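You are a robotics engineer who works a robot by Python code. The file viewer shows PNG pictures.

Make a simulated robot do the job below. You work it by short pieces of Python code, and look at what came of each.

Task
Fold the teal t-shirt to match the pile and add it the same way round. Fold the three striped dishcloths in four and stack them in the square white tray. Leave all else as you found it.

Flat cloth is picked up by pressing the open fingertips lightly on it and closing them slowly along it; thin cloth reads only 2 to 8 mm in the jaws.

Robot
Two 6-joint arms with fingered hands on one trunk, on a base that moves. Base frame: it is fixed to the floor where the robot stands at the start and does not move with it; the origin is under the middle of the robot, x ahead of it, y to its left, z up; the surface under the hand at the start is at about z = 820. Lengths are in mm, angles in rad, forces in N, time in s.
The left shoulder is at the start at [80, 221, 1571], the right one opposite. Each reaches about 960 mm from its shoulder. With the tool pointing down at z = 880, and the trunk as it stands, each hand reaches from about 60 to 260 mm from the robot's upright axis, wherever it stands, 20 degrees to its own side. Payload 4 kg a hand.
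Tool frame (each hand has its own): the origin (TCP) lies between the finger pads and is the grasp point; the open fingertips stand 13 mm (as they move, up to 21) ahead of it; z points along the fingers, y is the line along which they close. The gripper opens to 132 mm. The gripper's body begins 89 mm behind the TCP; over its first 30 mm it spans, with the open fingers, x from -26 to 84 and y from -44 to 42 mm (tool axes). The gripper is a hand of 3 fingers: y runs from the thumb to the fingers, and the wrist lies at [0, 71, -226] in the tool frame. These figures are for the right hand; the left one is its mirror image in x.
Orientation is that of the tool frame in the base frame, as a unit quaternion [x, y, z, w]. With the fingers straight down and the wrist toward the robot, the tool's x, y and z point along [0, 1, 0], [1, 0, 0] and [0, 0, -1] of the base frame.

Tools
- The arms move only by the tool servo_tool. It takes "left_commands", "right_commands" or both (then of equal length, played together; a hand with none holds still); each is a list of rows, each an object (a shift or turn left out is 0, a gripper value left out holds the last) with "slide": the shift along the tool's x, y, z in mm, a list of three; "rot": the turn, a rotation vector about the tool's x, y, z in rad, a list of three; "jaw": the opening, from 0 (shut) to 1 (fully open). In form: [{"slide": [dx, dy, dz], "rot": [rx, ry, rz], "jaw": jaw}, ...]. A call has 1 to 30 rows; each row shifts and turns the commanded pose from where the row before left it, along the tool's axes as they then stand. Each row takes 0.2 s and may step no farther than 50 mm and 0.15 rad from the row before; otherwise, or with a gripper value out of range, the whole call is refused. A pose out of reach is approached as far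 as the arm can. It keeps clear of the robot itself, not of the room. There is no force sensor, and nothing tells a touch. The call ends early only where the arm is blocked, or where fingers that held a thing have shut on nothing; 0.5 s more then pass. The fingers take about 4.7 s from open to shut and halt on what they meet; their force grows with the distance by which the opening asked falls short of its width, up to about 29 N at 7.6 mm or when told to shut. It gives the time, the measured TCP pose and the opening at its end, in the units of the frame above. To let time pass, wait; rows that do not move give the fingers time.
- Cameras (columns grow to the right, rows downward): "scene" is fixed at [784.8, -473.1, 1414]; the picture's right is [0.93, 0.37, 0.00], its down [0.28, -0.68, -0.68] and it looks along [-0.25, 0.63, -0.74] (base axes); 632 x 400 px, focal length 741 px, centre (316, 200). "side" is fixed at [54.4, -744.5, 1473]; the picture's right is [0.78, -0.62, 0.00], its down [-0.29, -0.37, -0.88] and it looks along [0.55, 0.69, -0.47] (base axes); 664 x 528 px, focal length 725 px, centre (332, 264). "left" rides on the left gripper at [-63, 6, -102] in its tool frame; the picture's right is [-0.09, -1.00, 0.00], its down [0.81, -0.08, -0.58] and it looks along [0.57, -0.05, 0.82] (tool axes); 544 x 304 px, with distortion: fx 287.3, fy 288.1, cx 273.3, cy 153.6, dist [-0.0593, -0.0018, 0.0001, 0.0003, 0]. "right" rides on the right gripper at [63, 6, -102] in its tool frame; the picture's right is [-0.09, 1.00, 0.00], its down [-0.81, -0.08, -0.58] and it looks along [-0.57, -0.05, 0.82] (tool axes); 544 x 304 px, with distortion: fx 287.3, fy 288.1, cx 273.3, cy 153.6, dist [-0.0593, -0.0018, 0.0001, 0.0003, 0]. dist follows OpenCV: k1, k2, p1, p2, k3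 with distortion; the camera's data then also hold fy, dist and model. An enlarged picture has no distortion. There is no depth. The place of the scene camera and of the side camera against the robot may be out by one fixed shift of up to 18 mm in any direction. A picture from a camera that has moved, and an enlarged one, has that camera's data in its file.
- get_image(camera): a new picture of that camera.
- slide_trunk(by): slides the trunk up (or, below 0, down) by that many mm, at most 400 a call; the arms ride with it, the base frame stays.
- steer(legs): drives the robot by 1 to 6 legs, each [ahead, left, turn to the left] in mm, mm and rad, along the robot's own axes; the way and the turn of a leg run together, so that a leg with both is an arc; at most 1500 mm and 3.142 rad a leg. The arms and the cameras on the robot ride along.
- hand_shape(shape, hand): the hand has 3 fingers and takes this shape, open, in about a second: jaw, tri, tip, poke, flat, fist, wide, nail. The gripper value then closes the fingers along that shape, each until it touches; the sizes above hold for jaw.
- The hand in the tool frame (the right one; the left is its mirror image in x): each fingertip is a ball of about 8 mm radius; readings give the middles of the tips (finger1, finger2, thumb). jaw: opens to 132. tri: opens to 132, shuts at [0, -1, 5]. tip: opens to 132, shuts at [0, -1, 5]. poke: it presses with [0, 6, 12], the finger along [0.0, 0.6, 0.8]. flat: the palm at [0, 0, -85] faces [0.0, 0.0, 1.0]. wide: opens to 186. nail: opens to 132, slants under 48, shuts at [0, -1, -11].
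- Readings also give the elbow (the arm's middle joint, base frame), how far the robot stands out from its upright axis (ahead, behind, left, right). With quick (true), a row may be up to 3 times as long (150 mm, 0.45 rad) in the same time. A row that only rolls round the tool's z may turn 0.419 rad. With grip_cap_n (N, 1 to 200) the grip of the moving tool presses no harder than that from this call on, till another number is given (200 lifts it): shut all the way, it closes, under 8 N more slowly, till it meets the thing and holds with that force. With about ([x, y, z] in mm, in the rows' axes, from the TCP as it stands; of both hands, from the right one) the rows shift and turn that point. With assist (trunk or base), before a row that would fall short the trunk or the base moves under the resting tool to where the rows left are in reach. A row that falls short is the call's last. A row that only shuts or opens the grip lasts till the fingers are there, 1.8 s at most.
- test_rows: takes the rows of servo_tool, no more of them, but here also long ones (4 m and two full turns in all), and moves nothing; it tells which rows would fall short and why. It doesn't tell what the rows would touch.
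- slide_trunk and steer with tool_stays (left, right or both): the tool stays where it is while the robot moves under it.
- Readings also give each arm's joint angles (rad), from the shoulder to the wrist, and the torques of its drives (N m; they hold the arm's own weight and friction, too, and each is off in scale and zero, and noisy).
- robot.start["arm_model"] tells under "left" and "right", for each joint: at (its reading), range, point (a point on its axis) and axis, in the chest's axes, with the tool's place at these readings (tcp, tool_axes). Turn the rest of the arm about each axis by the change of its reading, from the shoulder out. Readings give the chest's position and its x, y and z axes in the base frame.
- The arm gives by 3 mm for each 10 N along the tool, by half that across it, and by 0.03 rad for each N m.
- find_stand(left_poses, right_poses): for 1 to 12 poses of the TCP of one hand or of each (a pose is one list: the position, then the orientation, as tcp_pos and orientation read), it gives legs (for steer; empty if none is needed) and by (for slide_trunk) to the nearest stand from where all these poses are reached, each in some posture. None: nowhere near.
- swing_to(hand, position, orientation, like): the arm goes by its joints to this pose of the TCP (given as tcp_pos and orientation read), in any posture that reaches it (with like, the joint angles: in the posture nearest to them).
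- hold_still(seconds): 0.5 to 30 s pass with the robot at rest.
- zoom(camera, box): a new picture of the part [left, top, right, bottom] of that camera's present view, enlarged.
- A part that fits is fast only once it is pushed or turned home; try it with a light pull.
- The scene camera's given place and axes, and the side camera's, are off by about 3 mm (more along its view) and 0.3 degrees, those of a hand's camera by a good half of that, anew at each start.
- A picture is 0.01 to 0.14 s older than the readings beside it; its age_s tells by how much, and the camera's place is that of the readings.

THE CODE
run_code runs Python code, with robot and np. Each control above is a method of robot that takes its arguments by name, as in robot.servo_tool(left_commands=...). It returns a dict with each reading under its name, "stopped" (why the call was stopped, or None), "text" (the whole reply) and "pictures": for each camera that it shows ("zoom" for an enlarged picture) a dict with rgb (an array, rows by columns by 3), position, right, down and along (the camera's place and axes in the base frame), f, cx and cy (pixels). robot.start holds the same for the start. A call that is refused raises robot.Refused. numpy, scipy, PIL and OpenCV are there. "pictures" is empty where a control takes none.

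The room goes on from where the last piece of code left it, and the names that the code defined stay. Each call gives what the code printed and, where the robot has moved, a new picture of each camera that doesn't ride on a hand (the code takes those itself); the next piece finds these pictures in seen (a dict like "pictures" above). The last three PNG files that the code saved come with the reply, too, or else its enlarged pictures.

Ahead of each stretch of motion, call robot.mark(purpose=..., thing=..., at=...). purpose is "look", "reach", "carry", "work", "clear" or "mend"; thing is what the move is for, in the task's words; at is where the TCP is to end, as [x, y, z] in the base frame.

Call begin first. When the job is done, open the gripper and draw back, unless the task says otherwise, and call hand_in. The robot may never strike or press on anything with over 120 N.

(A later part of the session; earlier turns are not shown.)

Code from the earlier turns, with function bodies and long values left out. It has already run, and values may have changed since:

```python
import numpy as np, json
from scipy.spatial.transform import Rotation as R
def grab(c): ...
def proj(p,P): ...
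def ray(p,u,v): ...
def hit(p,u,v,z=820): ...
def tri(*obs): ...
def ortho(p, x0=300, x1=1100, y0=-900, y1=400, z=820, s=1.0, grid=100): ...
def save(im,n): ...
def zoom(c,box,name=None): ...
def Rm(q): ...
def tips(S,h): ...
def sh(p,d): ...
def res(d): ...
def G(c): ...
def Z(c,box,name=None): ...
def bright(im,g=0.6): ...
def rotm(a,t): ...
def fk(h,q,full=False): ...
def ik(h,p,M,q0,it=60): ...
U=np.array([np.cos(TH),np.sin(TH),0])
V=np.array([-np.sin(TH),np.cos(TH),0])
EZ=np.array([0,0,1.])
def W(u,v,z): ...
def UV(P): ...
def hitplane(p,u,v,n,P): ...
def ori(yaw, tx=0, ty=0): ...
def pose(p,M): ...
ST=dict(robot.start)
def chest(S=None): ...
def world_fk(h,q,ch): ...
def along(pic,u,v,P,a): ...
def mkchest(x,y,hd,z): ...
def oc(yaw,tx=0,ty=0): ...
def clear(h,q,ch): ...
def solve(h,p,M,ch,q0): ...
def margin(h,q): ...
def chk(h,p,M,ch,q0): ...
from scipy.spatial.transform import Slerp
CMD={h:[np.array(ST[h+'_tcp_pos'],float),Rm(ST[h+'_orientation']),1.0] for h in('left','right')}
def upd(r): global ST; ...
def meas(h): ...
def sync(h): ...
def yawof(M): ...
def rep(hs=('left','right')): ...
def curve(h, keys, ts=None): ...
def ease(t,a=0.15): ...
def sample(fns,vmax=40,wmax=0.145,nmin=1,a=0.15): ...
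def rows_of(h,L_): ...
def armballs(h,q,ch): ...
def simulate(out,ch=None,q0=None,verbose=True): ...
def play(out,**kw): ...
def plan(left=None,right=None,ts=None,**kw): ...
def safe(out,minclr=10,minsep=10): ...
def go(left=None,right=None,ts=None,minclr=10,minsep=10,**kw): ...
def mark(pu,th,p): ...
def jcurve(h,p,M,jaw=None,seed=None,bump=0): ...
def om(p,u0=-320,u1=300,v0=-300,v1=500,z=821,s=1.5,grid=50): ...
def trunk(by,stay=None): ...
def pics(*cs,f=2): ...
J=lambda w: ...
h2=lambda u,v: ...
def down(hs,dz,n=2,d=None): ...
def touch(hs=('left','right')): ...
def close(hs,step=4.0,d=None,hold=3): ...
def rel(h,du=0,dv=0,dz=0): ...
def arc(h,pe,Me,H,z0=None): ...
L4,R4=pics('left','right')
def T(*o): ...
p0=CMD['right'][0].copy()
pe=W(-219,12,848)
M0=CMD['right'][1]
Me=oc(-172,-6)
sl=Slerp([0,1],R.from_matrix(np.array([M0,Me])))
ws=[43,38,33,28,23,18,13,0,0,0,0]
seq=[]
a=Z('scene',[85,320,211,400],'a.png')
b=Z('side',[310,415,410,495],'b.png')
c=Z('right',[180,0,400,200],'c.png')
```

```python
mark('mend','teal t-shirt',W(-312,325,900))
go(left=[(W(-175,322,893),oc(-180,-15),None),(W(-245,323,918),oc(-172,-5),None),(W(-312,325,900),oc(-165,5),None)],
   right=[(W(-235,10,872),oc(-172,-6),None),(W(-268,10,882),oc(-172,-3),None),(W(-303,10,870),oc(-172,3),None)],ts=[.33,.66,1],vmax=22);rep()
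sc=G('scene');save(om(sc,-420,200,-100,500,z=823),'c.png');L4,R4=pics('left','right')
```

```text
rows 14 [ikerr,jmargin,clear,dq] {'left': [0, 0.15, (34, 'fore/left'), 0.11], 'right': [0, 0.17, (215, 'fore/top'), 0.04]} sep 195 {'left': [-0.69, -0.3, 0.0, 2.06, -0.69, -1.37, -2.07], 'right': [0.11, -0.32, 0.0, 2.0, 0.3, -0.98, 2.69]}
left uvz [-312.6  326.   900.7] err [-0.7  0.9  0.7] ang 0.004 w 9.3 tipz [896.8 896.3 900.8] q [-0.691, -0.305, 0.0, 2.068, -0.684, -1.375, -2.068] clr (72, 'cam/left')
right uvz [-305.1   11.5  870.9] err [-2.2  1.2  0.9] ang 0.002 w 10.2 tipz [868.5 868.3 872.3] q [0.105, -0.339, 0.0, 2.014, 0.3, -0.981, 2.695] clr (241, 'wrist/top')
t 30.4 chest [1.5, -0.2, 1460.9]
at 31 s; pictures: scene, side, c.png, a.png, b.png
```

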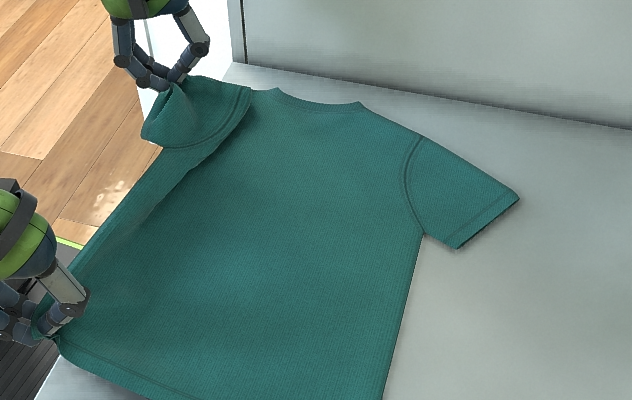

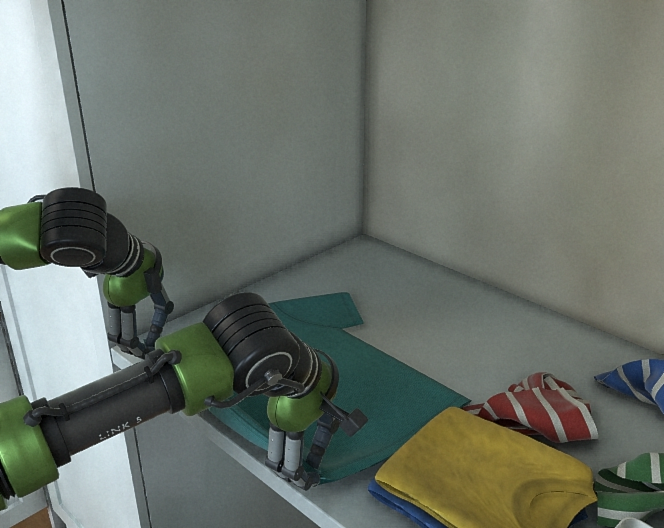

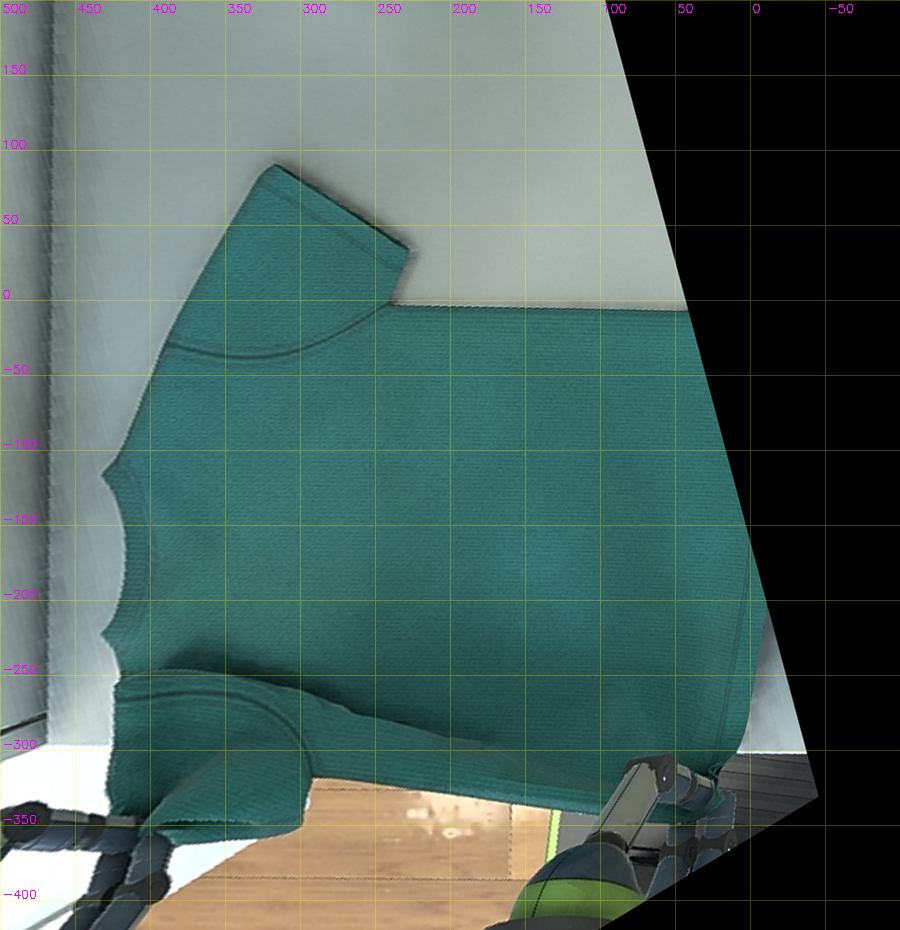

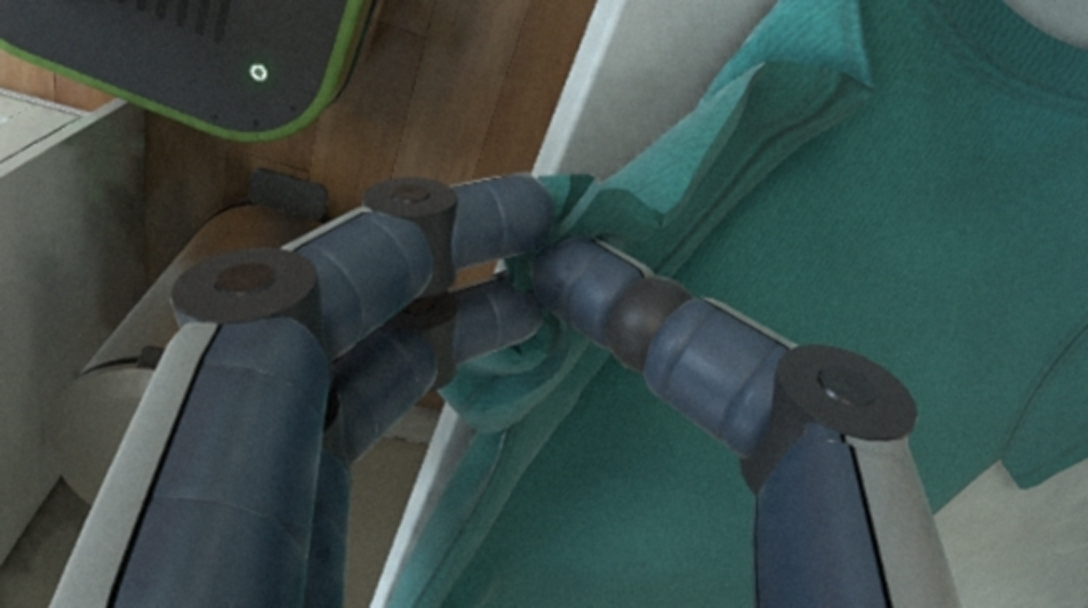

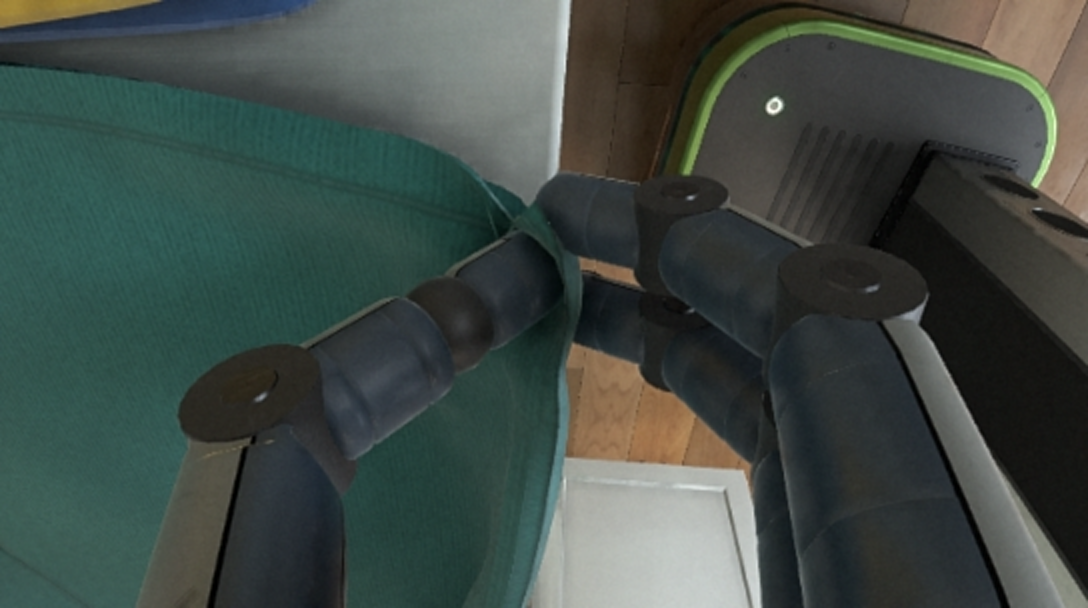

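```python
mark('mend','teal t-shirt',W(-176,322,849))
go(left=[(W(-358,326,876),oc(-160,8),None)],vmax=20)
sc=G('scene');save(sc['rgb'],'a.png')
out=sample({'left':arc('left',W(-176,322,850),oc(-185,-22),45),'right':arc('right',W(-232,10,847),oc(-172,-20),12)},vmax=22)
assert safe(out);play(out);rep()
sc=G('scene');save(om(sc,-420,200,-100,500,z=828),'c.png');R4=G('right');save(R4['rgb'],'b.png')
```

```text
rows 4 [ikerr,jmargin,clear,dq] {'left': [0, 0.51, (78, 'cam/left'), 0.08]} sep 174 {'left': [-0.88, -0.37, 0.0, 2.03, -0.82, -1.47, -1.79]}
rows 15 [ikerr,jmargin,clear,dq] {'left': [0, 0.17, (41, 'fore/left'), 0.11], 'right': [0, 0.12, (214, 'fore/top'), 0.05]} sep 176 {'left': [-0.27, 0.22, 0.0, 1.4, -0.1, -1.33, -2.83], 'right': [-0.01, 0.1, 0.0, 1.55, 0.09, -1.32, 2.88]}
left uvz [-177.   323.   850.2] err [-1.1  0.8  0.2] ang 0.006 w 9.1 tipz [850.3 849.4 848.4] q [-0.269, 0.199, 0.0, 1.442, -0.096, -1.333, -2.827] clr (41, 'fore/left')
right uvz [-233.6   11.2  848.3] err [-1.7  1.   1.3] ang 0.006 w 10.1 tipz [848.8 848.6 847.7] q [-0.016, 0.082, 0.0, 1.587, 0.084, -1.323, 2.885] clr (216, 'fore/top')
t 35.7 chest [3.3, -0.3, 1460.9]
at 36 s; pictures: scene, side, a.png, c.png, b.png
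```

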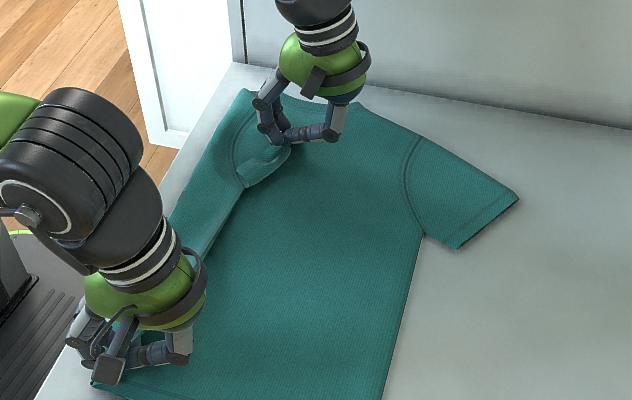

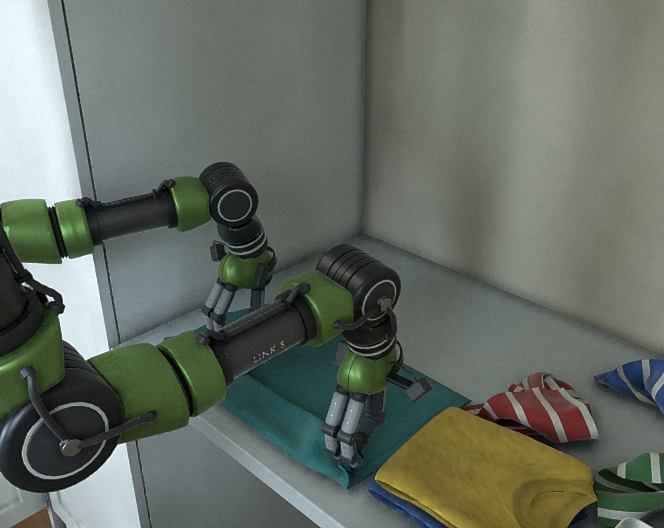

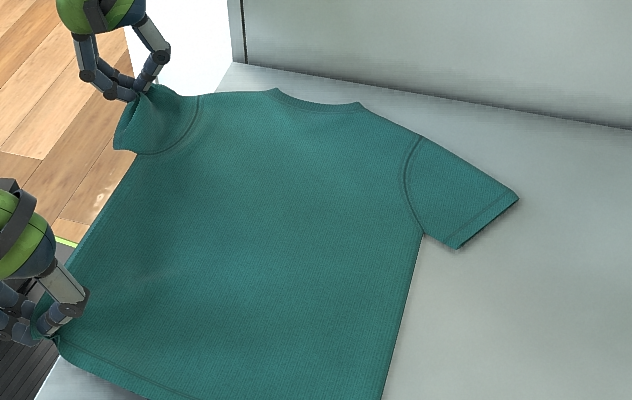

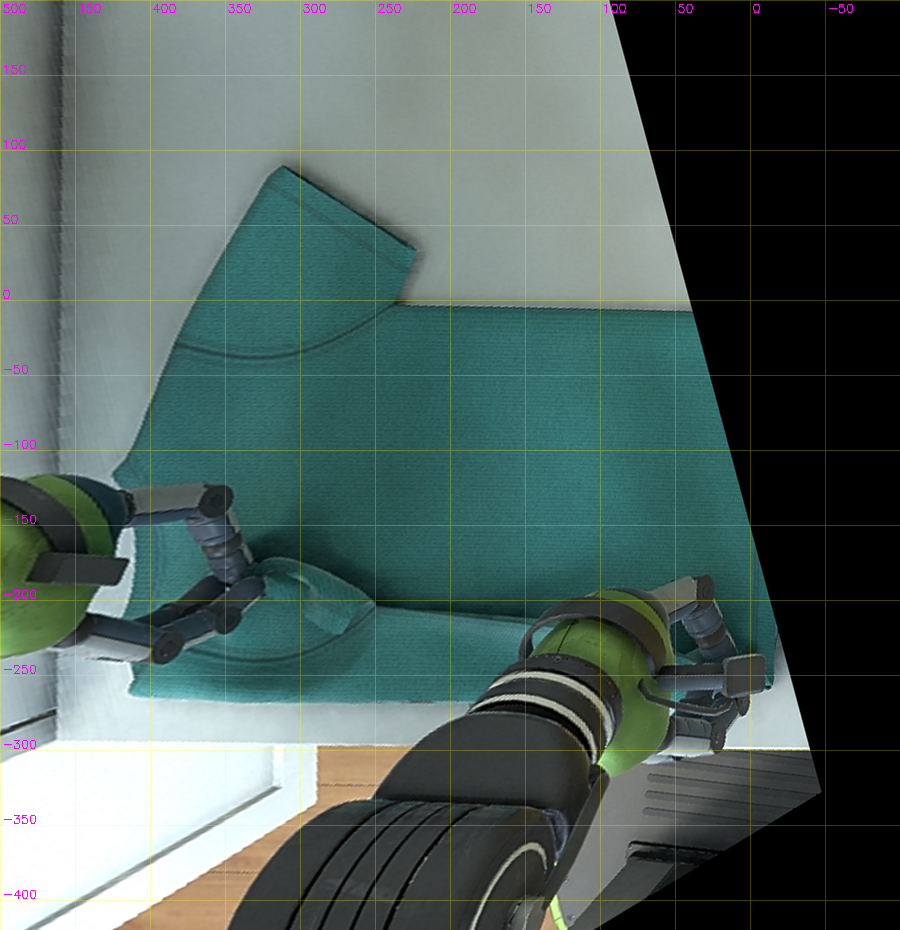

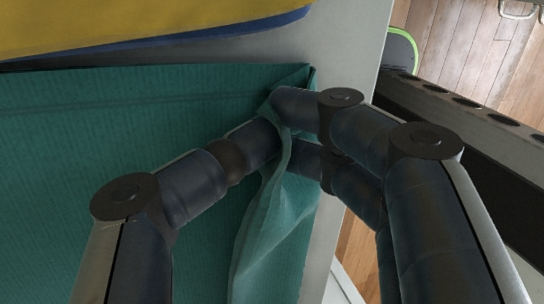

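```python
mark('clear','teal t-shirt',W(-100,322,880))
go(left=[(W(-166,322,850),None,0),(W(-140,322,853),oc(-180,-10),J(40))],right=[(W(-232,10,847),None,0),(W(-210,10,851),oc(-172,-10),J(40))],ts=[.25,1],nmin=9,a=0.05)
go(left=[(W(-105,321,853),oc(-172,-5),None),(W(-70,320,875),oc(-165,0),None)],right=[(W(-178,12,851),oc(-172,-5),None),(W(-145,14,875),oc(-170,0),None)],ts=[.5,1],vmax=16);rep()
sc=G('scene');save(om(sc,-420,200,-100,500,z=826),'c.png');L4,R4=pics('left','right')
```

```text
rows 9 [ikerr,jmargin,clear,dq] {'left': [0, 0.17, (40, 'fore/left'), 0.05], 'right': [0, 0.12, (214, 'fore/top'), 0.03]} sep 206 {'left': [-0.28, 0.18, 0.0, 1.46, -0.21, -1.17, -2.71], 'right': [0.01, 0.05, 0.0, 1.62, 0.15, -1.17, 2.85]}
rows 7 [ikerr,jmargin,clear,dq] {'left': [0, 0.32, (43, 'fore/left'), 0.06], 'right': [0, 0.16, (213, 'fore/top'), 0.03]} sep 199 {'left': [-0.29, 0.29, 0.0, 1.36, -0.46, -1.11, -2.38], 'right': [0.01, 0.12, 0.0, 1.58, 0.23, -1.04, 2.79]}
left uvz [-71.3 320.4 875.3] err [-1.3  0.2  0.3] ang 0.005 w 38.6 tipz [870.4 869.3 871.2] q [-0.291, 0.272, 0.0, 1.386, -0.463, -1.122, -2.381] clr (49, 'fore/left')
right uvz [-147.2   15.3  876.7] err [-2.4  1.   1.7] ang 0.004 w 39.6 tipz [872.3 871.3 872.3] q [0.009, 0.106, 0.0, 1.609, 0.227, -1.052, 2.791] clr (228, 'fore/top')
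t 40.2 chest [3.5, -0.4, 1460.9]
at 41 s; pictures: scene, side, c.png, a.png, b.png
```

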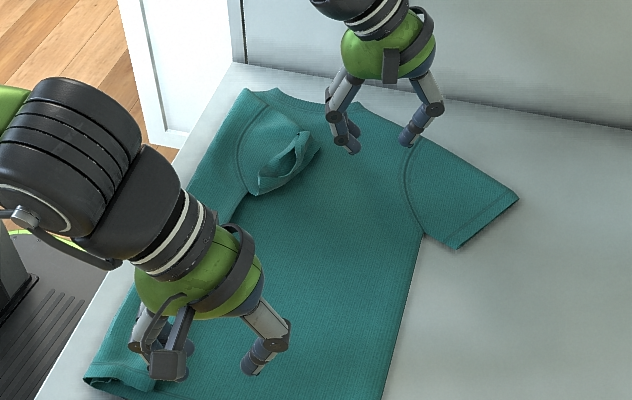

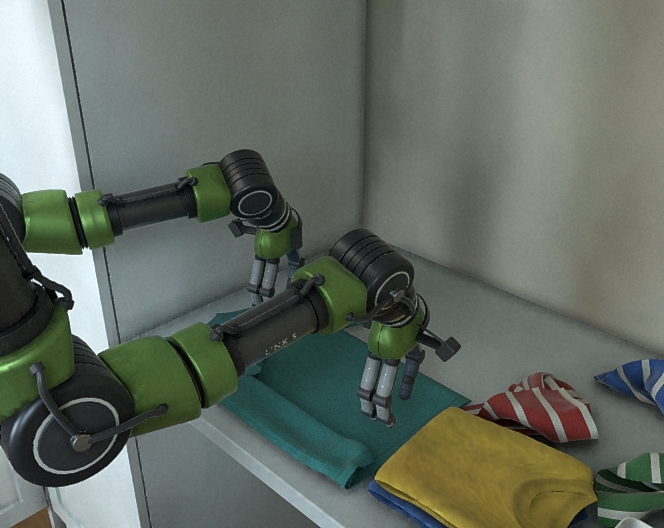

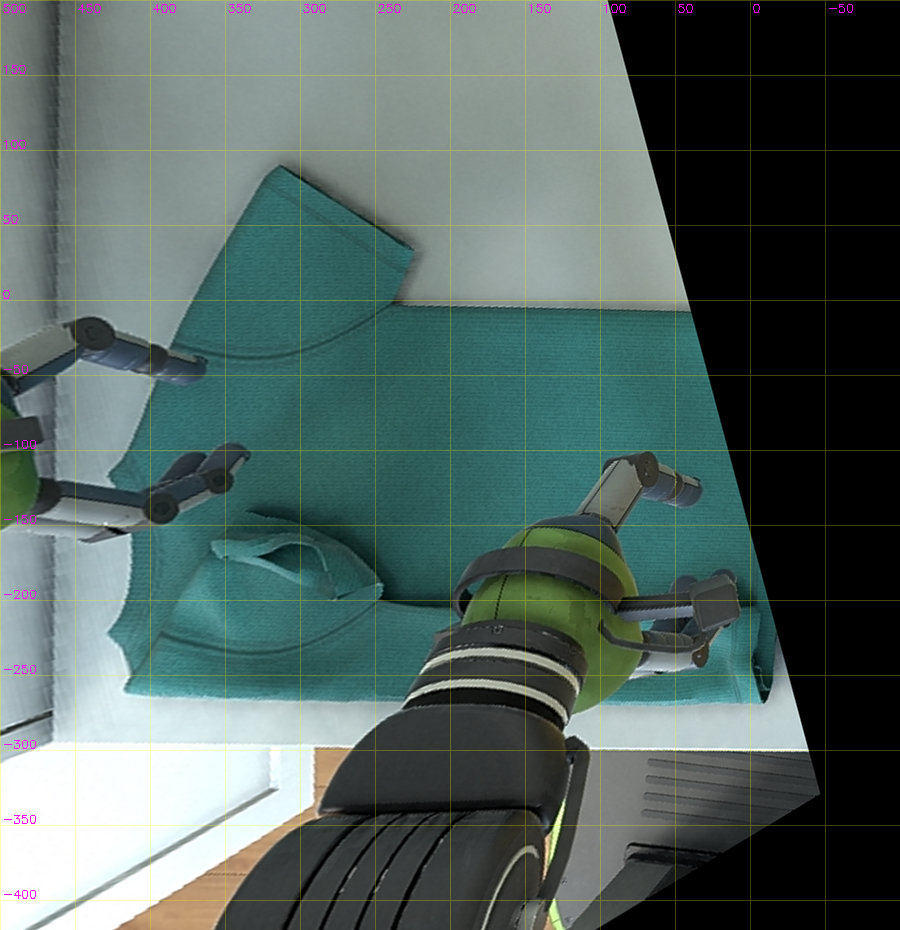

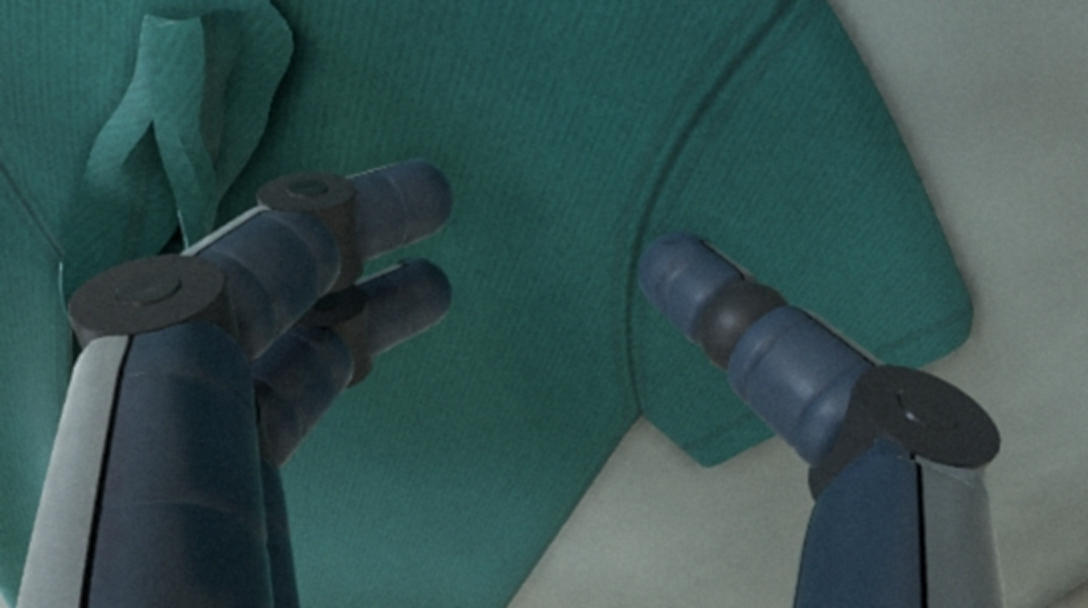

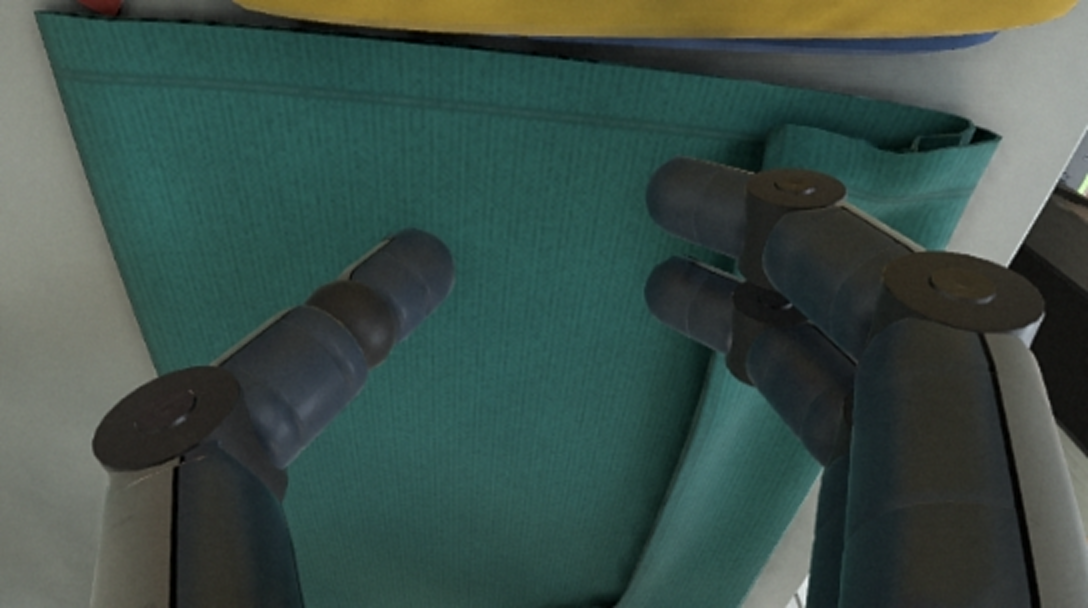

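```python
a=Z('scene',[230,110,372,200],'a.png');b=Z('left',[0,0,240,135],'b.png')
```

```text
at 41 s; pictures: a.png, b.png
```

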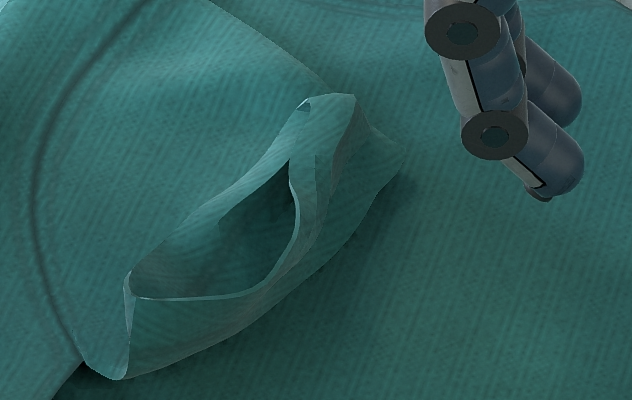

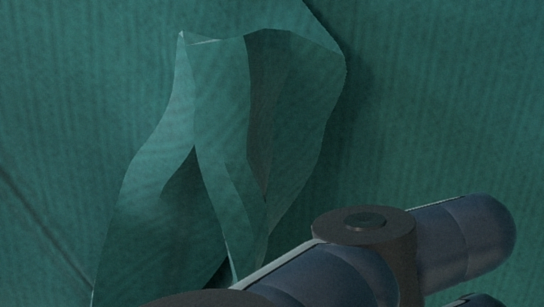

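```python
print('tip',T((a,305,98),(b,181,33)))
print('tip2',T((a,353,95),(b,245,35)))
print('split',T((a,291,157),(b,195,145)))
print('base',T((a,405,160),(b,345,60)))
for z in (840,850,860): print(z,[UV(hit(a,*u,z)).round().tolist() for u in [(297,225),(250,292),(135,297),(130,272),(220,195),(120,378)]])
```

```text
tip (array([-166.7,  334.8,  845.3]), [1.1, 1.1])
tip2 (array([-154.9,  338.9,  845.4]), [1.0, 1.0])
split (array([-164.3,  312.2,  845.7]), [1.5, 1.5])
base (array([-140.7,  336.2,  828.4]), [1.6, 1.6])
840 [[-156.0, 294.0, 840.0], [-161.0, 268.0, 840.0], [-188.0, 259.0, 840.0], [-192.0, 267.0, 840.0], [-178.0, 299.0, 840.0], [-183.0, 232.0, 840.0]]
850 [[-153.0, 284.0, 850.0], [-158.0, 258.0, 850.0], [-184.0, 250.0, 850.0], [-188.0, 257.0, 850.0], [-175.0, 289.0, 850.0], [-179.0, 223.0, 850.0]]
860 [[-150.0, 274.0, 860.0], [-155.0, 249.0, 860.0], [-181.0, 240.0, 860.0], [-184.0, 248.0, 860.0], [-171.0, 279.0, 860.0], [-176.0, 214.0, 860.0]]
at 41 s; pictures: none, as the robot has not moved
```

```python
mark('mend','teal t-shirt',W(-162,322,845))
go(left=[(W(-145,321,876),oc(-178),J(38)),(W(-162,322,845),oc(-180),None)],vmax=22)
close(['left'],step=6,hold=2);rep(['left'])
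go(left=[(W(-145,320,852),oc(-182,-10),None),(W(-120,317,846),oc(-185,-20),None)],vmax=10)
sc=G('scene');save(om(sc,-420,200,-100,500,z=828),'c.png');L4,=pics('left');rep()
```

```text
rows 8 [ikerr,jmargin,clear,dq] {'left': [0, 0.4, (51, 'fore/left'), 0.08]} sep 198 {'left': [-0.34, 0.03, 0.0, 1.6, -0.34, -1.02, -2.59]}
left uvz [-163.   322.9  845.3] err [-1.1  0.7  0.3] ang 0.006 w 11.9 tipz [843.2 842.8 847.1] q [-0.339, 0.012, 0.0, 1.625, -0.342, -1.014, -2.59] clr (58, 'cam/left')
t 44.8 chest [3.0, -0.4, 1460.9]
rows 7 [ikerr,jmargin,clear,dq] {'left': [0, 0.15, (34, 'fore/left'), 0.1]} sep 210 {'left': [-0.24, 0.36, 0.0, 1.2, -0.1, -1.23, -2.85]}
left uvz [-121.4  317.2  846.7] err [-1.4 -0.   0.7] ang 0.002 w 9.4 tipz [846.6 846.6 846.7] q [-0.243, 0.34, 0.0, 1.237, -0.098, -1.241, -2.85] clr (34, 'fore/left')
right uvz [-147.3   15.4  876.9] err [-2.5  1.1  1.9] ang 0.004 w 39.6 tipz [872.5 871.5 872.5] q [0.009, 0.106, 0.0, 1.609, 0.227, -1.052, 2.791] clr (228, 'fore/top')
t 46.9 chest [3.5, -0.4, 1460.9]
at 47 s; pictures: scene, side, c.png, a.png
```

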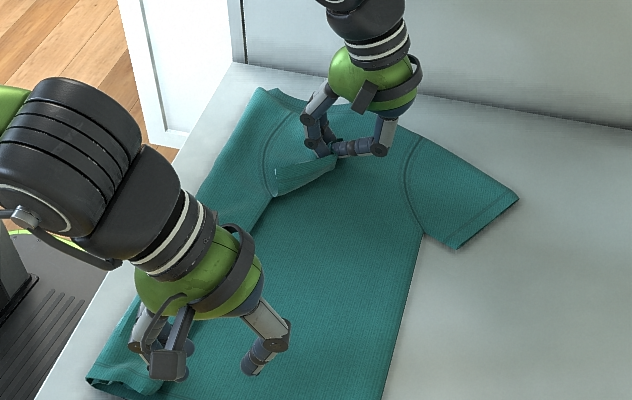

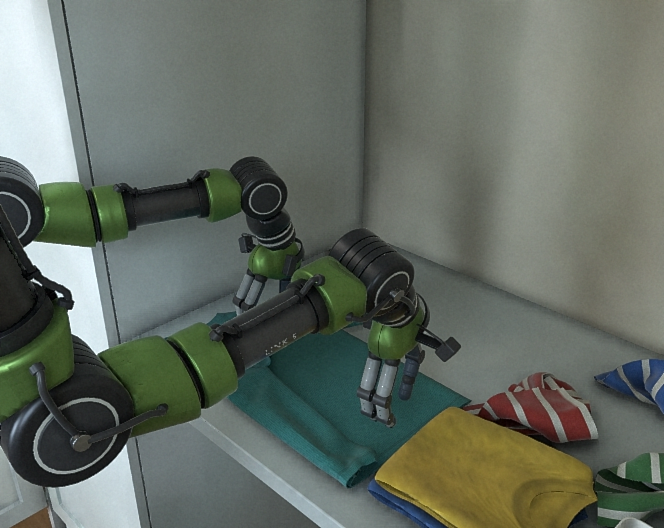

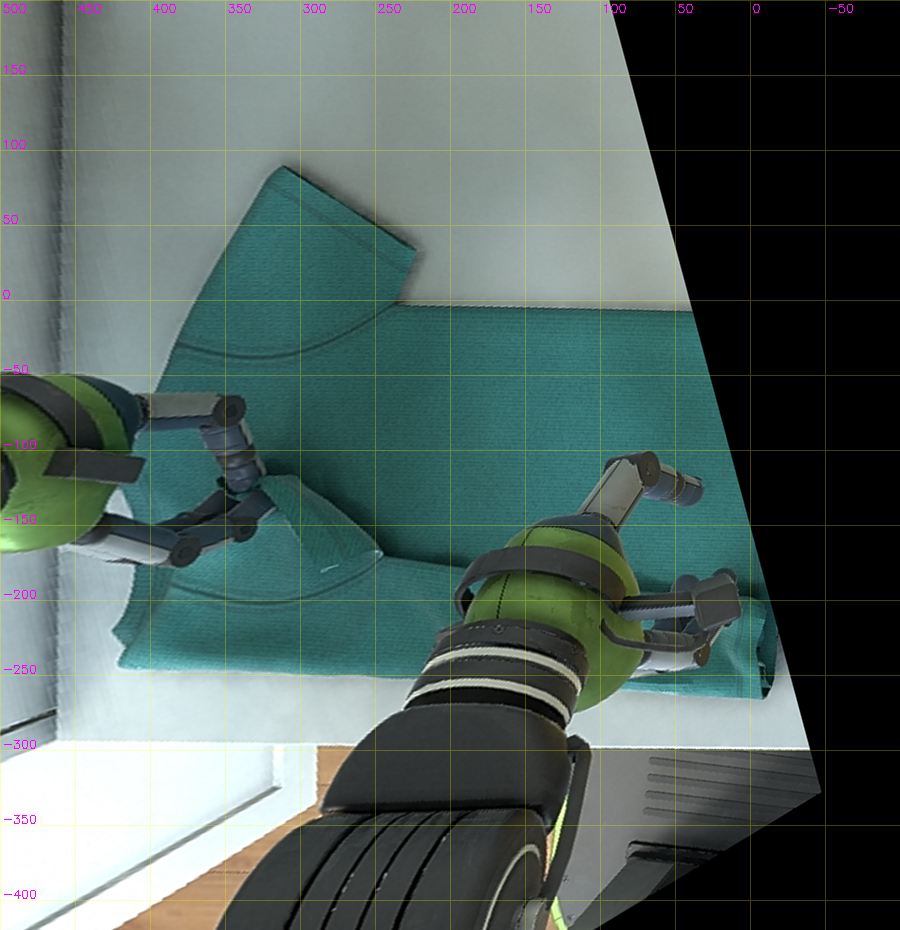

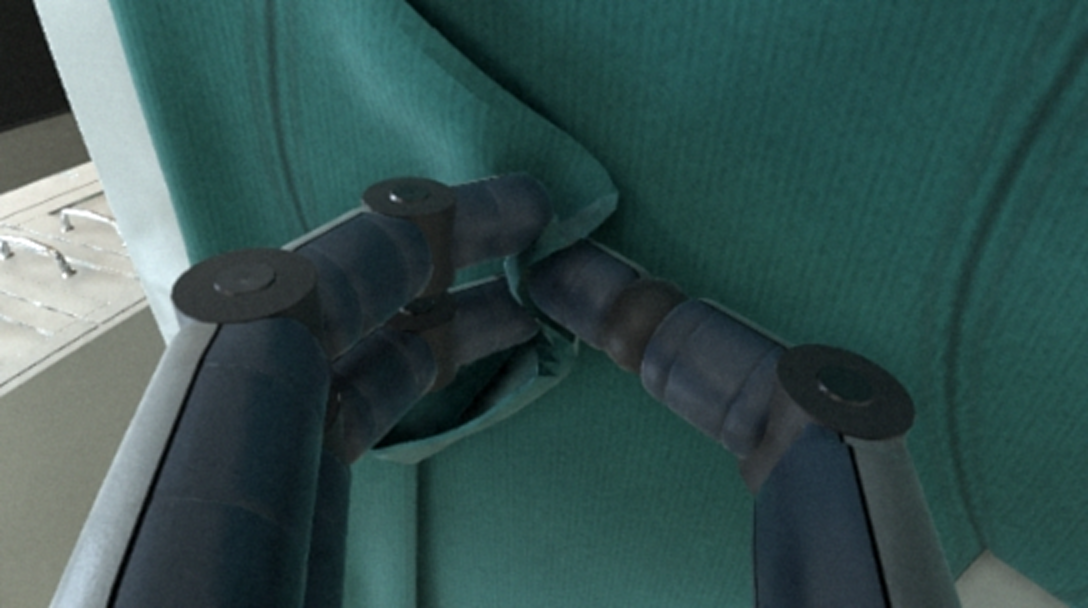

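```python
mark('mend','teal t-shirt',W(-150,318,848))
go(left=[(W(-150,318,848),oc(-185,-20),None)],vmax=8)
sc=G('scene');save(om(sc,-420,200,-100,500,z=828),'c.png');L4,=pics('left');rep(['left'])
```

```text
rows 5 [ikerr,jmargin,clear,dq] {'left': [0, 0.16, (34, 'fore/left'), 0.03]} sep 211 {'left': [-0.26, 0.27, 0.0, 1.34, -0.1, -1.27, -2.83]}
left uvz [-150.4  318.4  848. ] err [-0.5  0.4  0. ] ang 0.002 w 9.4 tipz [847.9 847.9 848. ] q [-0.262, 0.257, 0.0, 1.36, -0.105, -1.279, -2.834] clr (41, 'fore/left')
t 48.7 chest [3.4, -0.4, 1460.9]
at 49 s; pictures: scene, side, c.png, a.png
```

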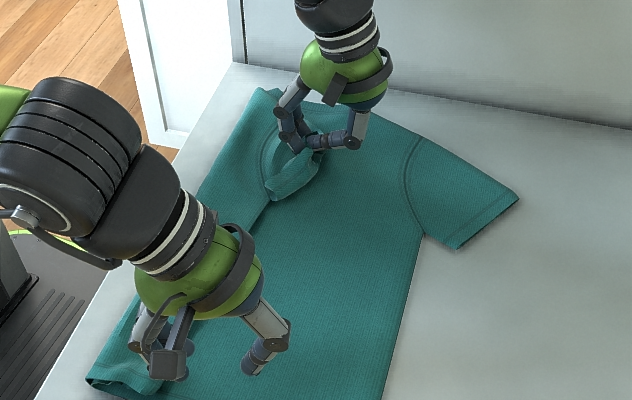

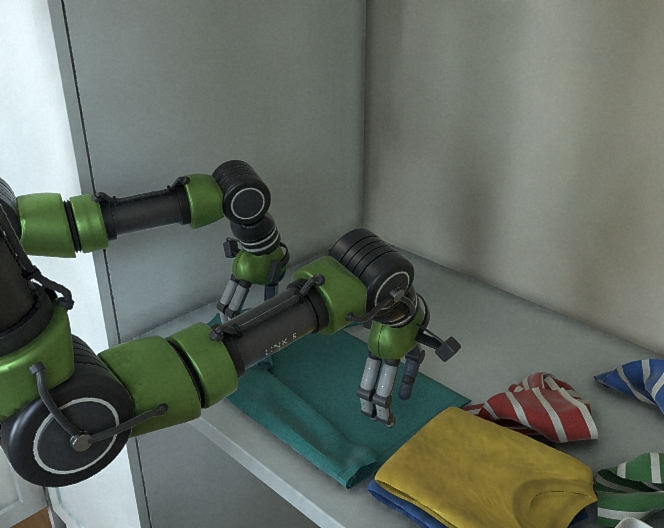

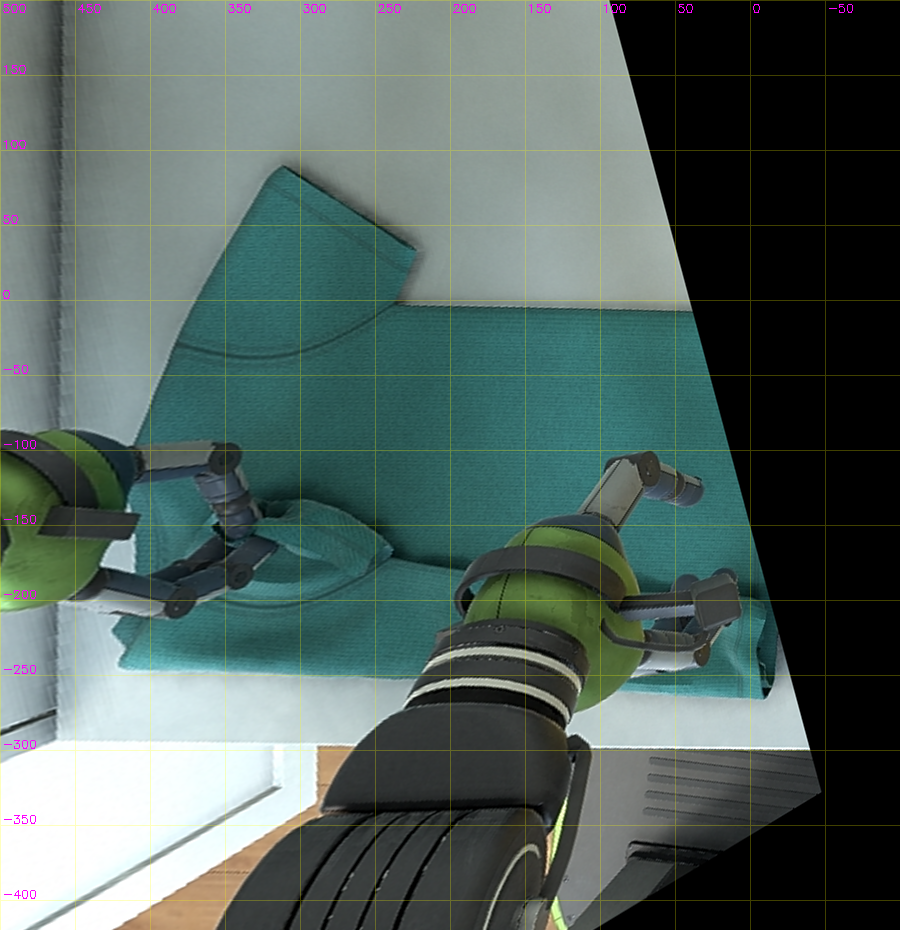

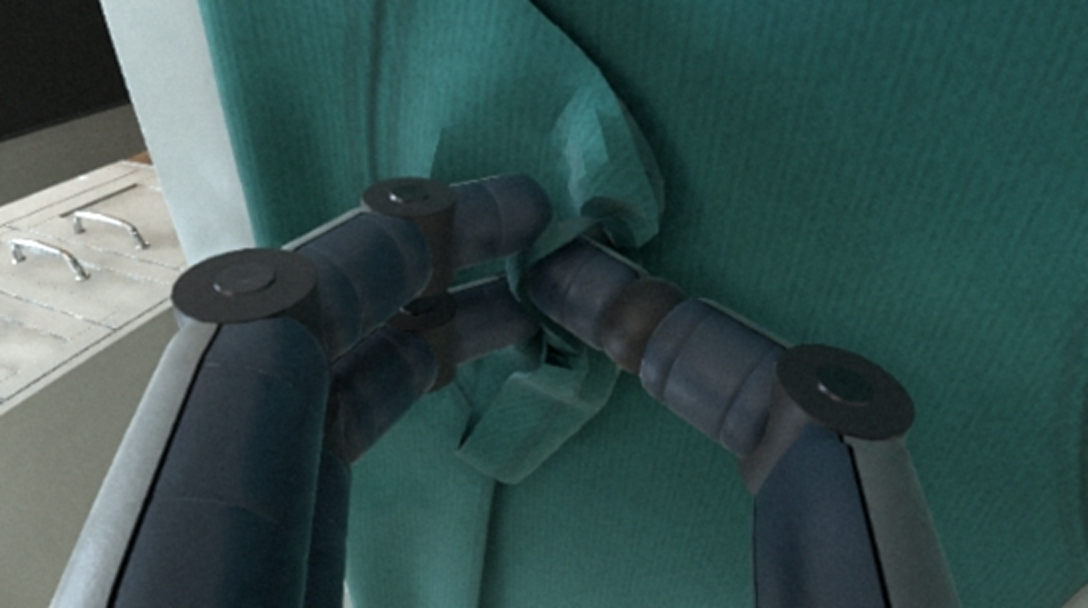

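```python
mark('clear','teal t-shirt',W(-108,308,848))
go(left=[(W(-124,316,846),oc(-188,-24),None)],vmax=9)
go(left=[(W(-108,310,848),oc(-188,-14),J(32))],nmin=6)
sc=G('scene');a=Z('scene',[230,100,388,200],'b.png');save(om(sc,-420,200,-100,500,z=828),'c.png');L4,=pics('left');rep(['left'])
```

```text
rows 4 [ikerr,jmargin,clear,dq] {'left': [0, 0.09, (35, 'fore/left'), 0.06]} sep 210 {'left': [-0.24, 0.4, 0.0, 1.14, -0.06, -1.27, -2.91]}
rows 6 [ikerr,jmargin,clear,dq] {'left': [0, 0.1, (35, 'fore/left'), 0.03]} sep 208 {'left': [-0.26, 0.32, 0.0, 1.26, -0.11, -1.14, -2.88]}
left uvz [-109.1  310.7  847.6] err [-1.2  0.6 -0.4] ang 0.008 w 32.6 tipz [848.4 848.4 837.3] q [-0.257, 0.311, 0.0, 1.283, -0.11, -1.155, -2.878] clr (39, 'fore/left')
t 52.2 chest [3.5, -0.4, 1460.9]
at 52 s; pictures: scene, side, b.png, c.png, a.png
```

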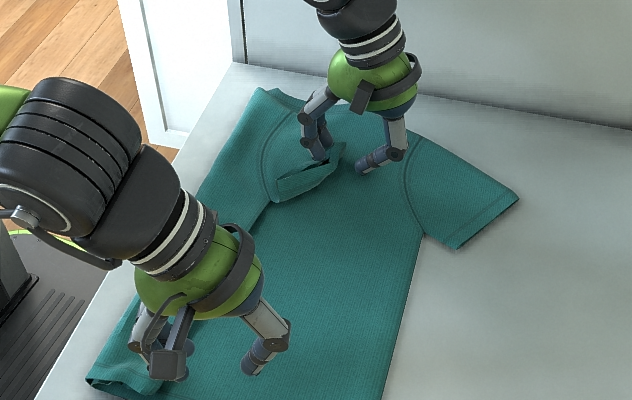

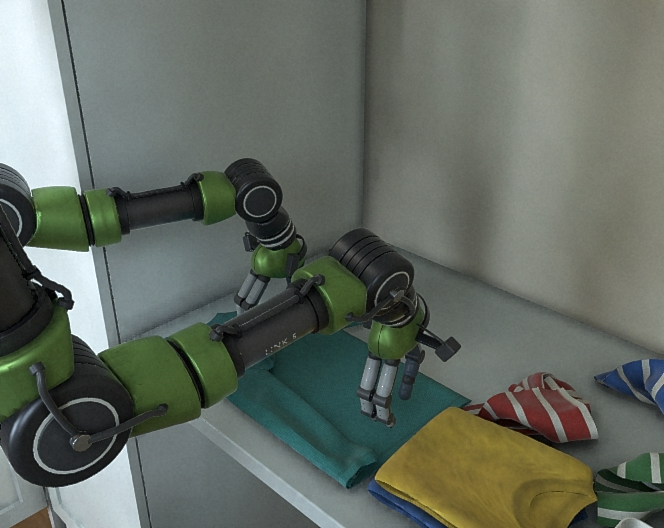

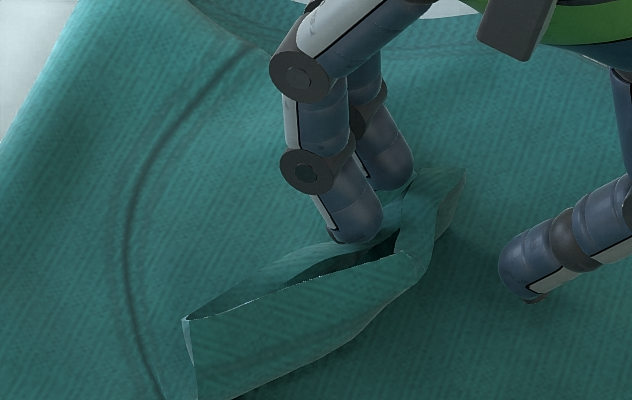

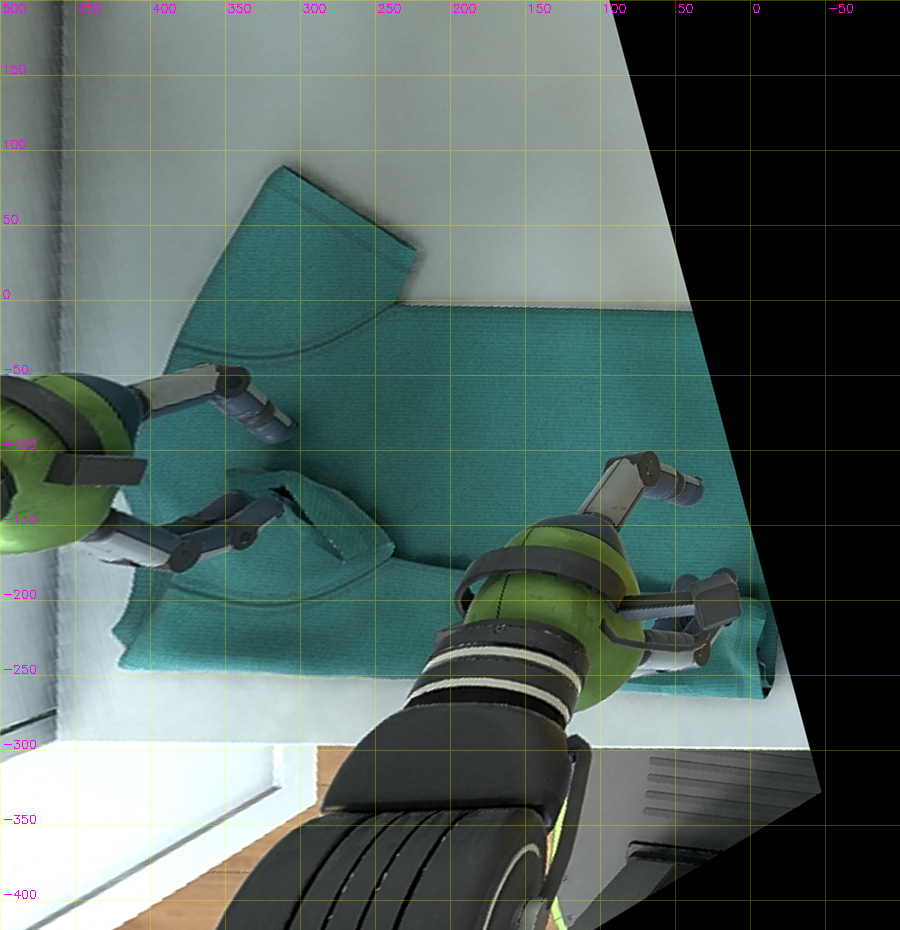

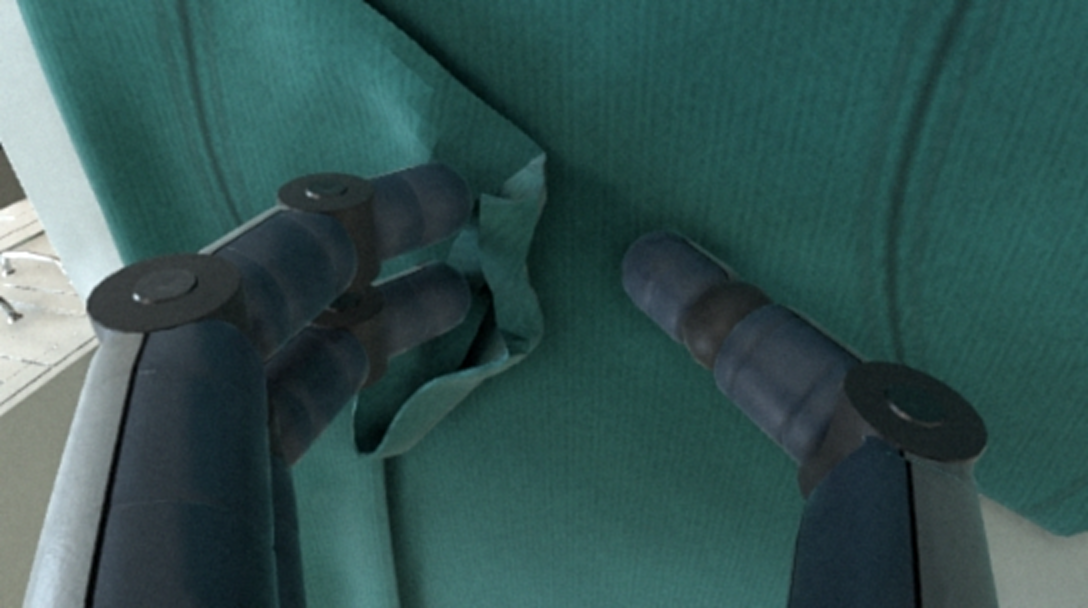

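```python
mark('work','teal t-shirt',W(-60,245,865))
go(left=[(W(-112,292,845),oc(-188,-4),None),(W(-100,262,844),oc(-188,0),None),(W(-72,238,846),oc(-185,0),None),(W(-45,245,872),oc(-170,0),None)],vmax=14)
sc=G('scene');a=Z('scene',[230,100,388,200],'b.png');save(om(sc,-420,200,-100,500,z=826),'c.png');L4,=pics('left');rep(['left'])
```

```text
rows 18 [ikerr,jmargin,clear,dq] {'left': [0, 0.13, (39, 'fore/left'), 0.06]} sep 133 {'left': [-0.39, 0.45, 0.0, 1.11, -0.49, -1.04, -2.32]}
left uvz [-45.8 245.3 871.8] err [-0.9  0.2 -0.2] ang 0.003 w 32.6 tipz [866.4 866.4 867.7] q [-0.391, 0.431, 0.0, 1.141, -0.489, -1.051, -2.321] clr (60, 'elbow/left')
t 56.3 chest [3.8, -0.7, 1460.9]
at 56 s; pictures: scene, side, b.png, c.png, a.png
```

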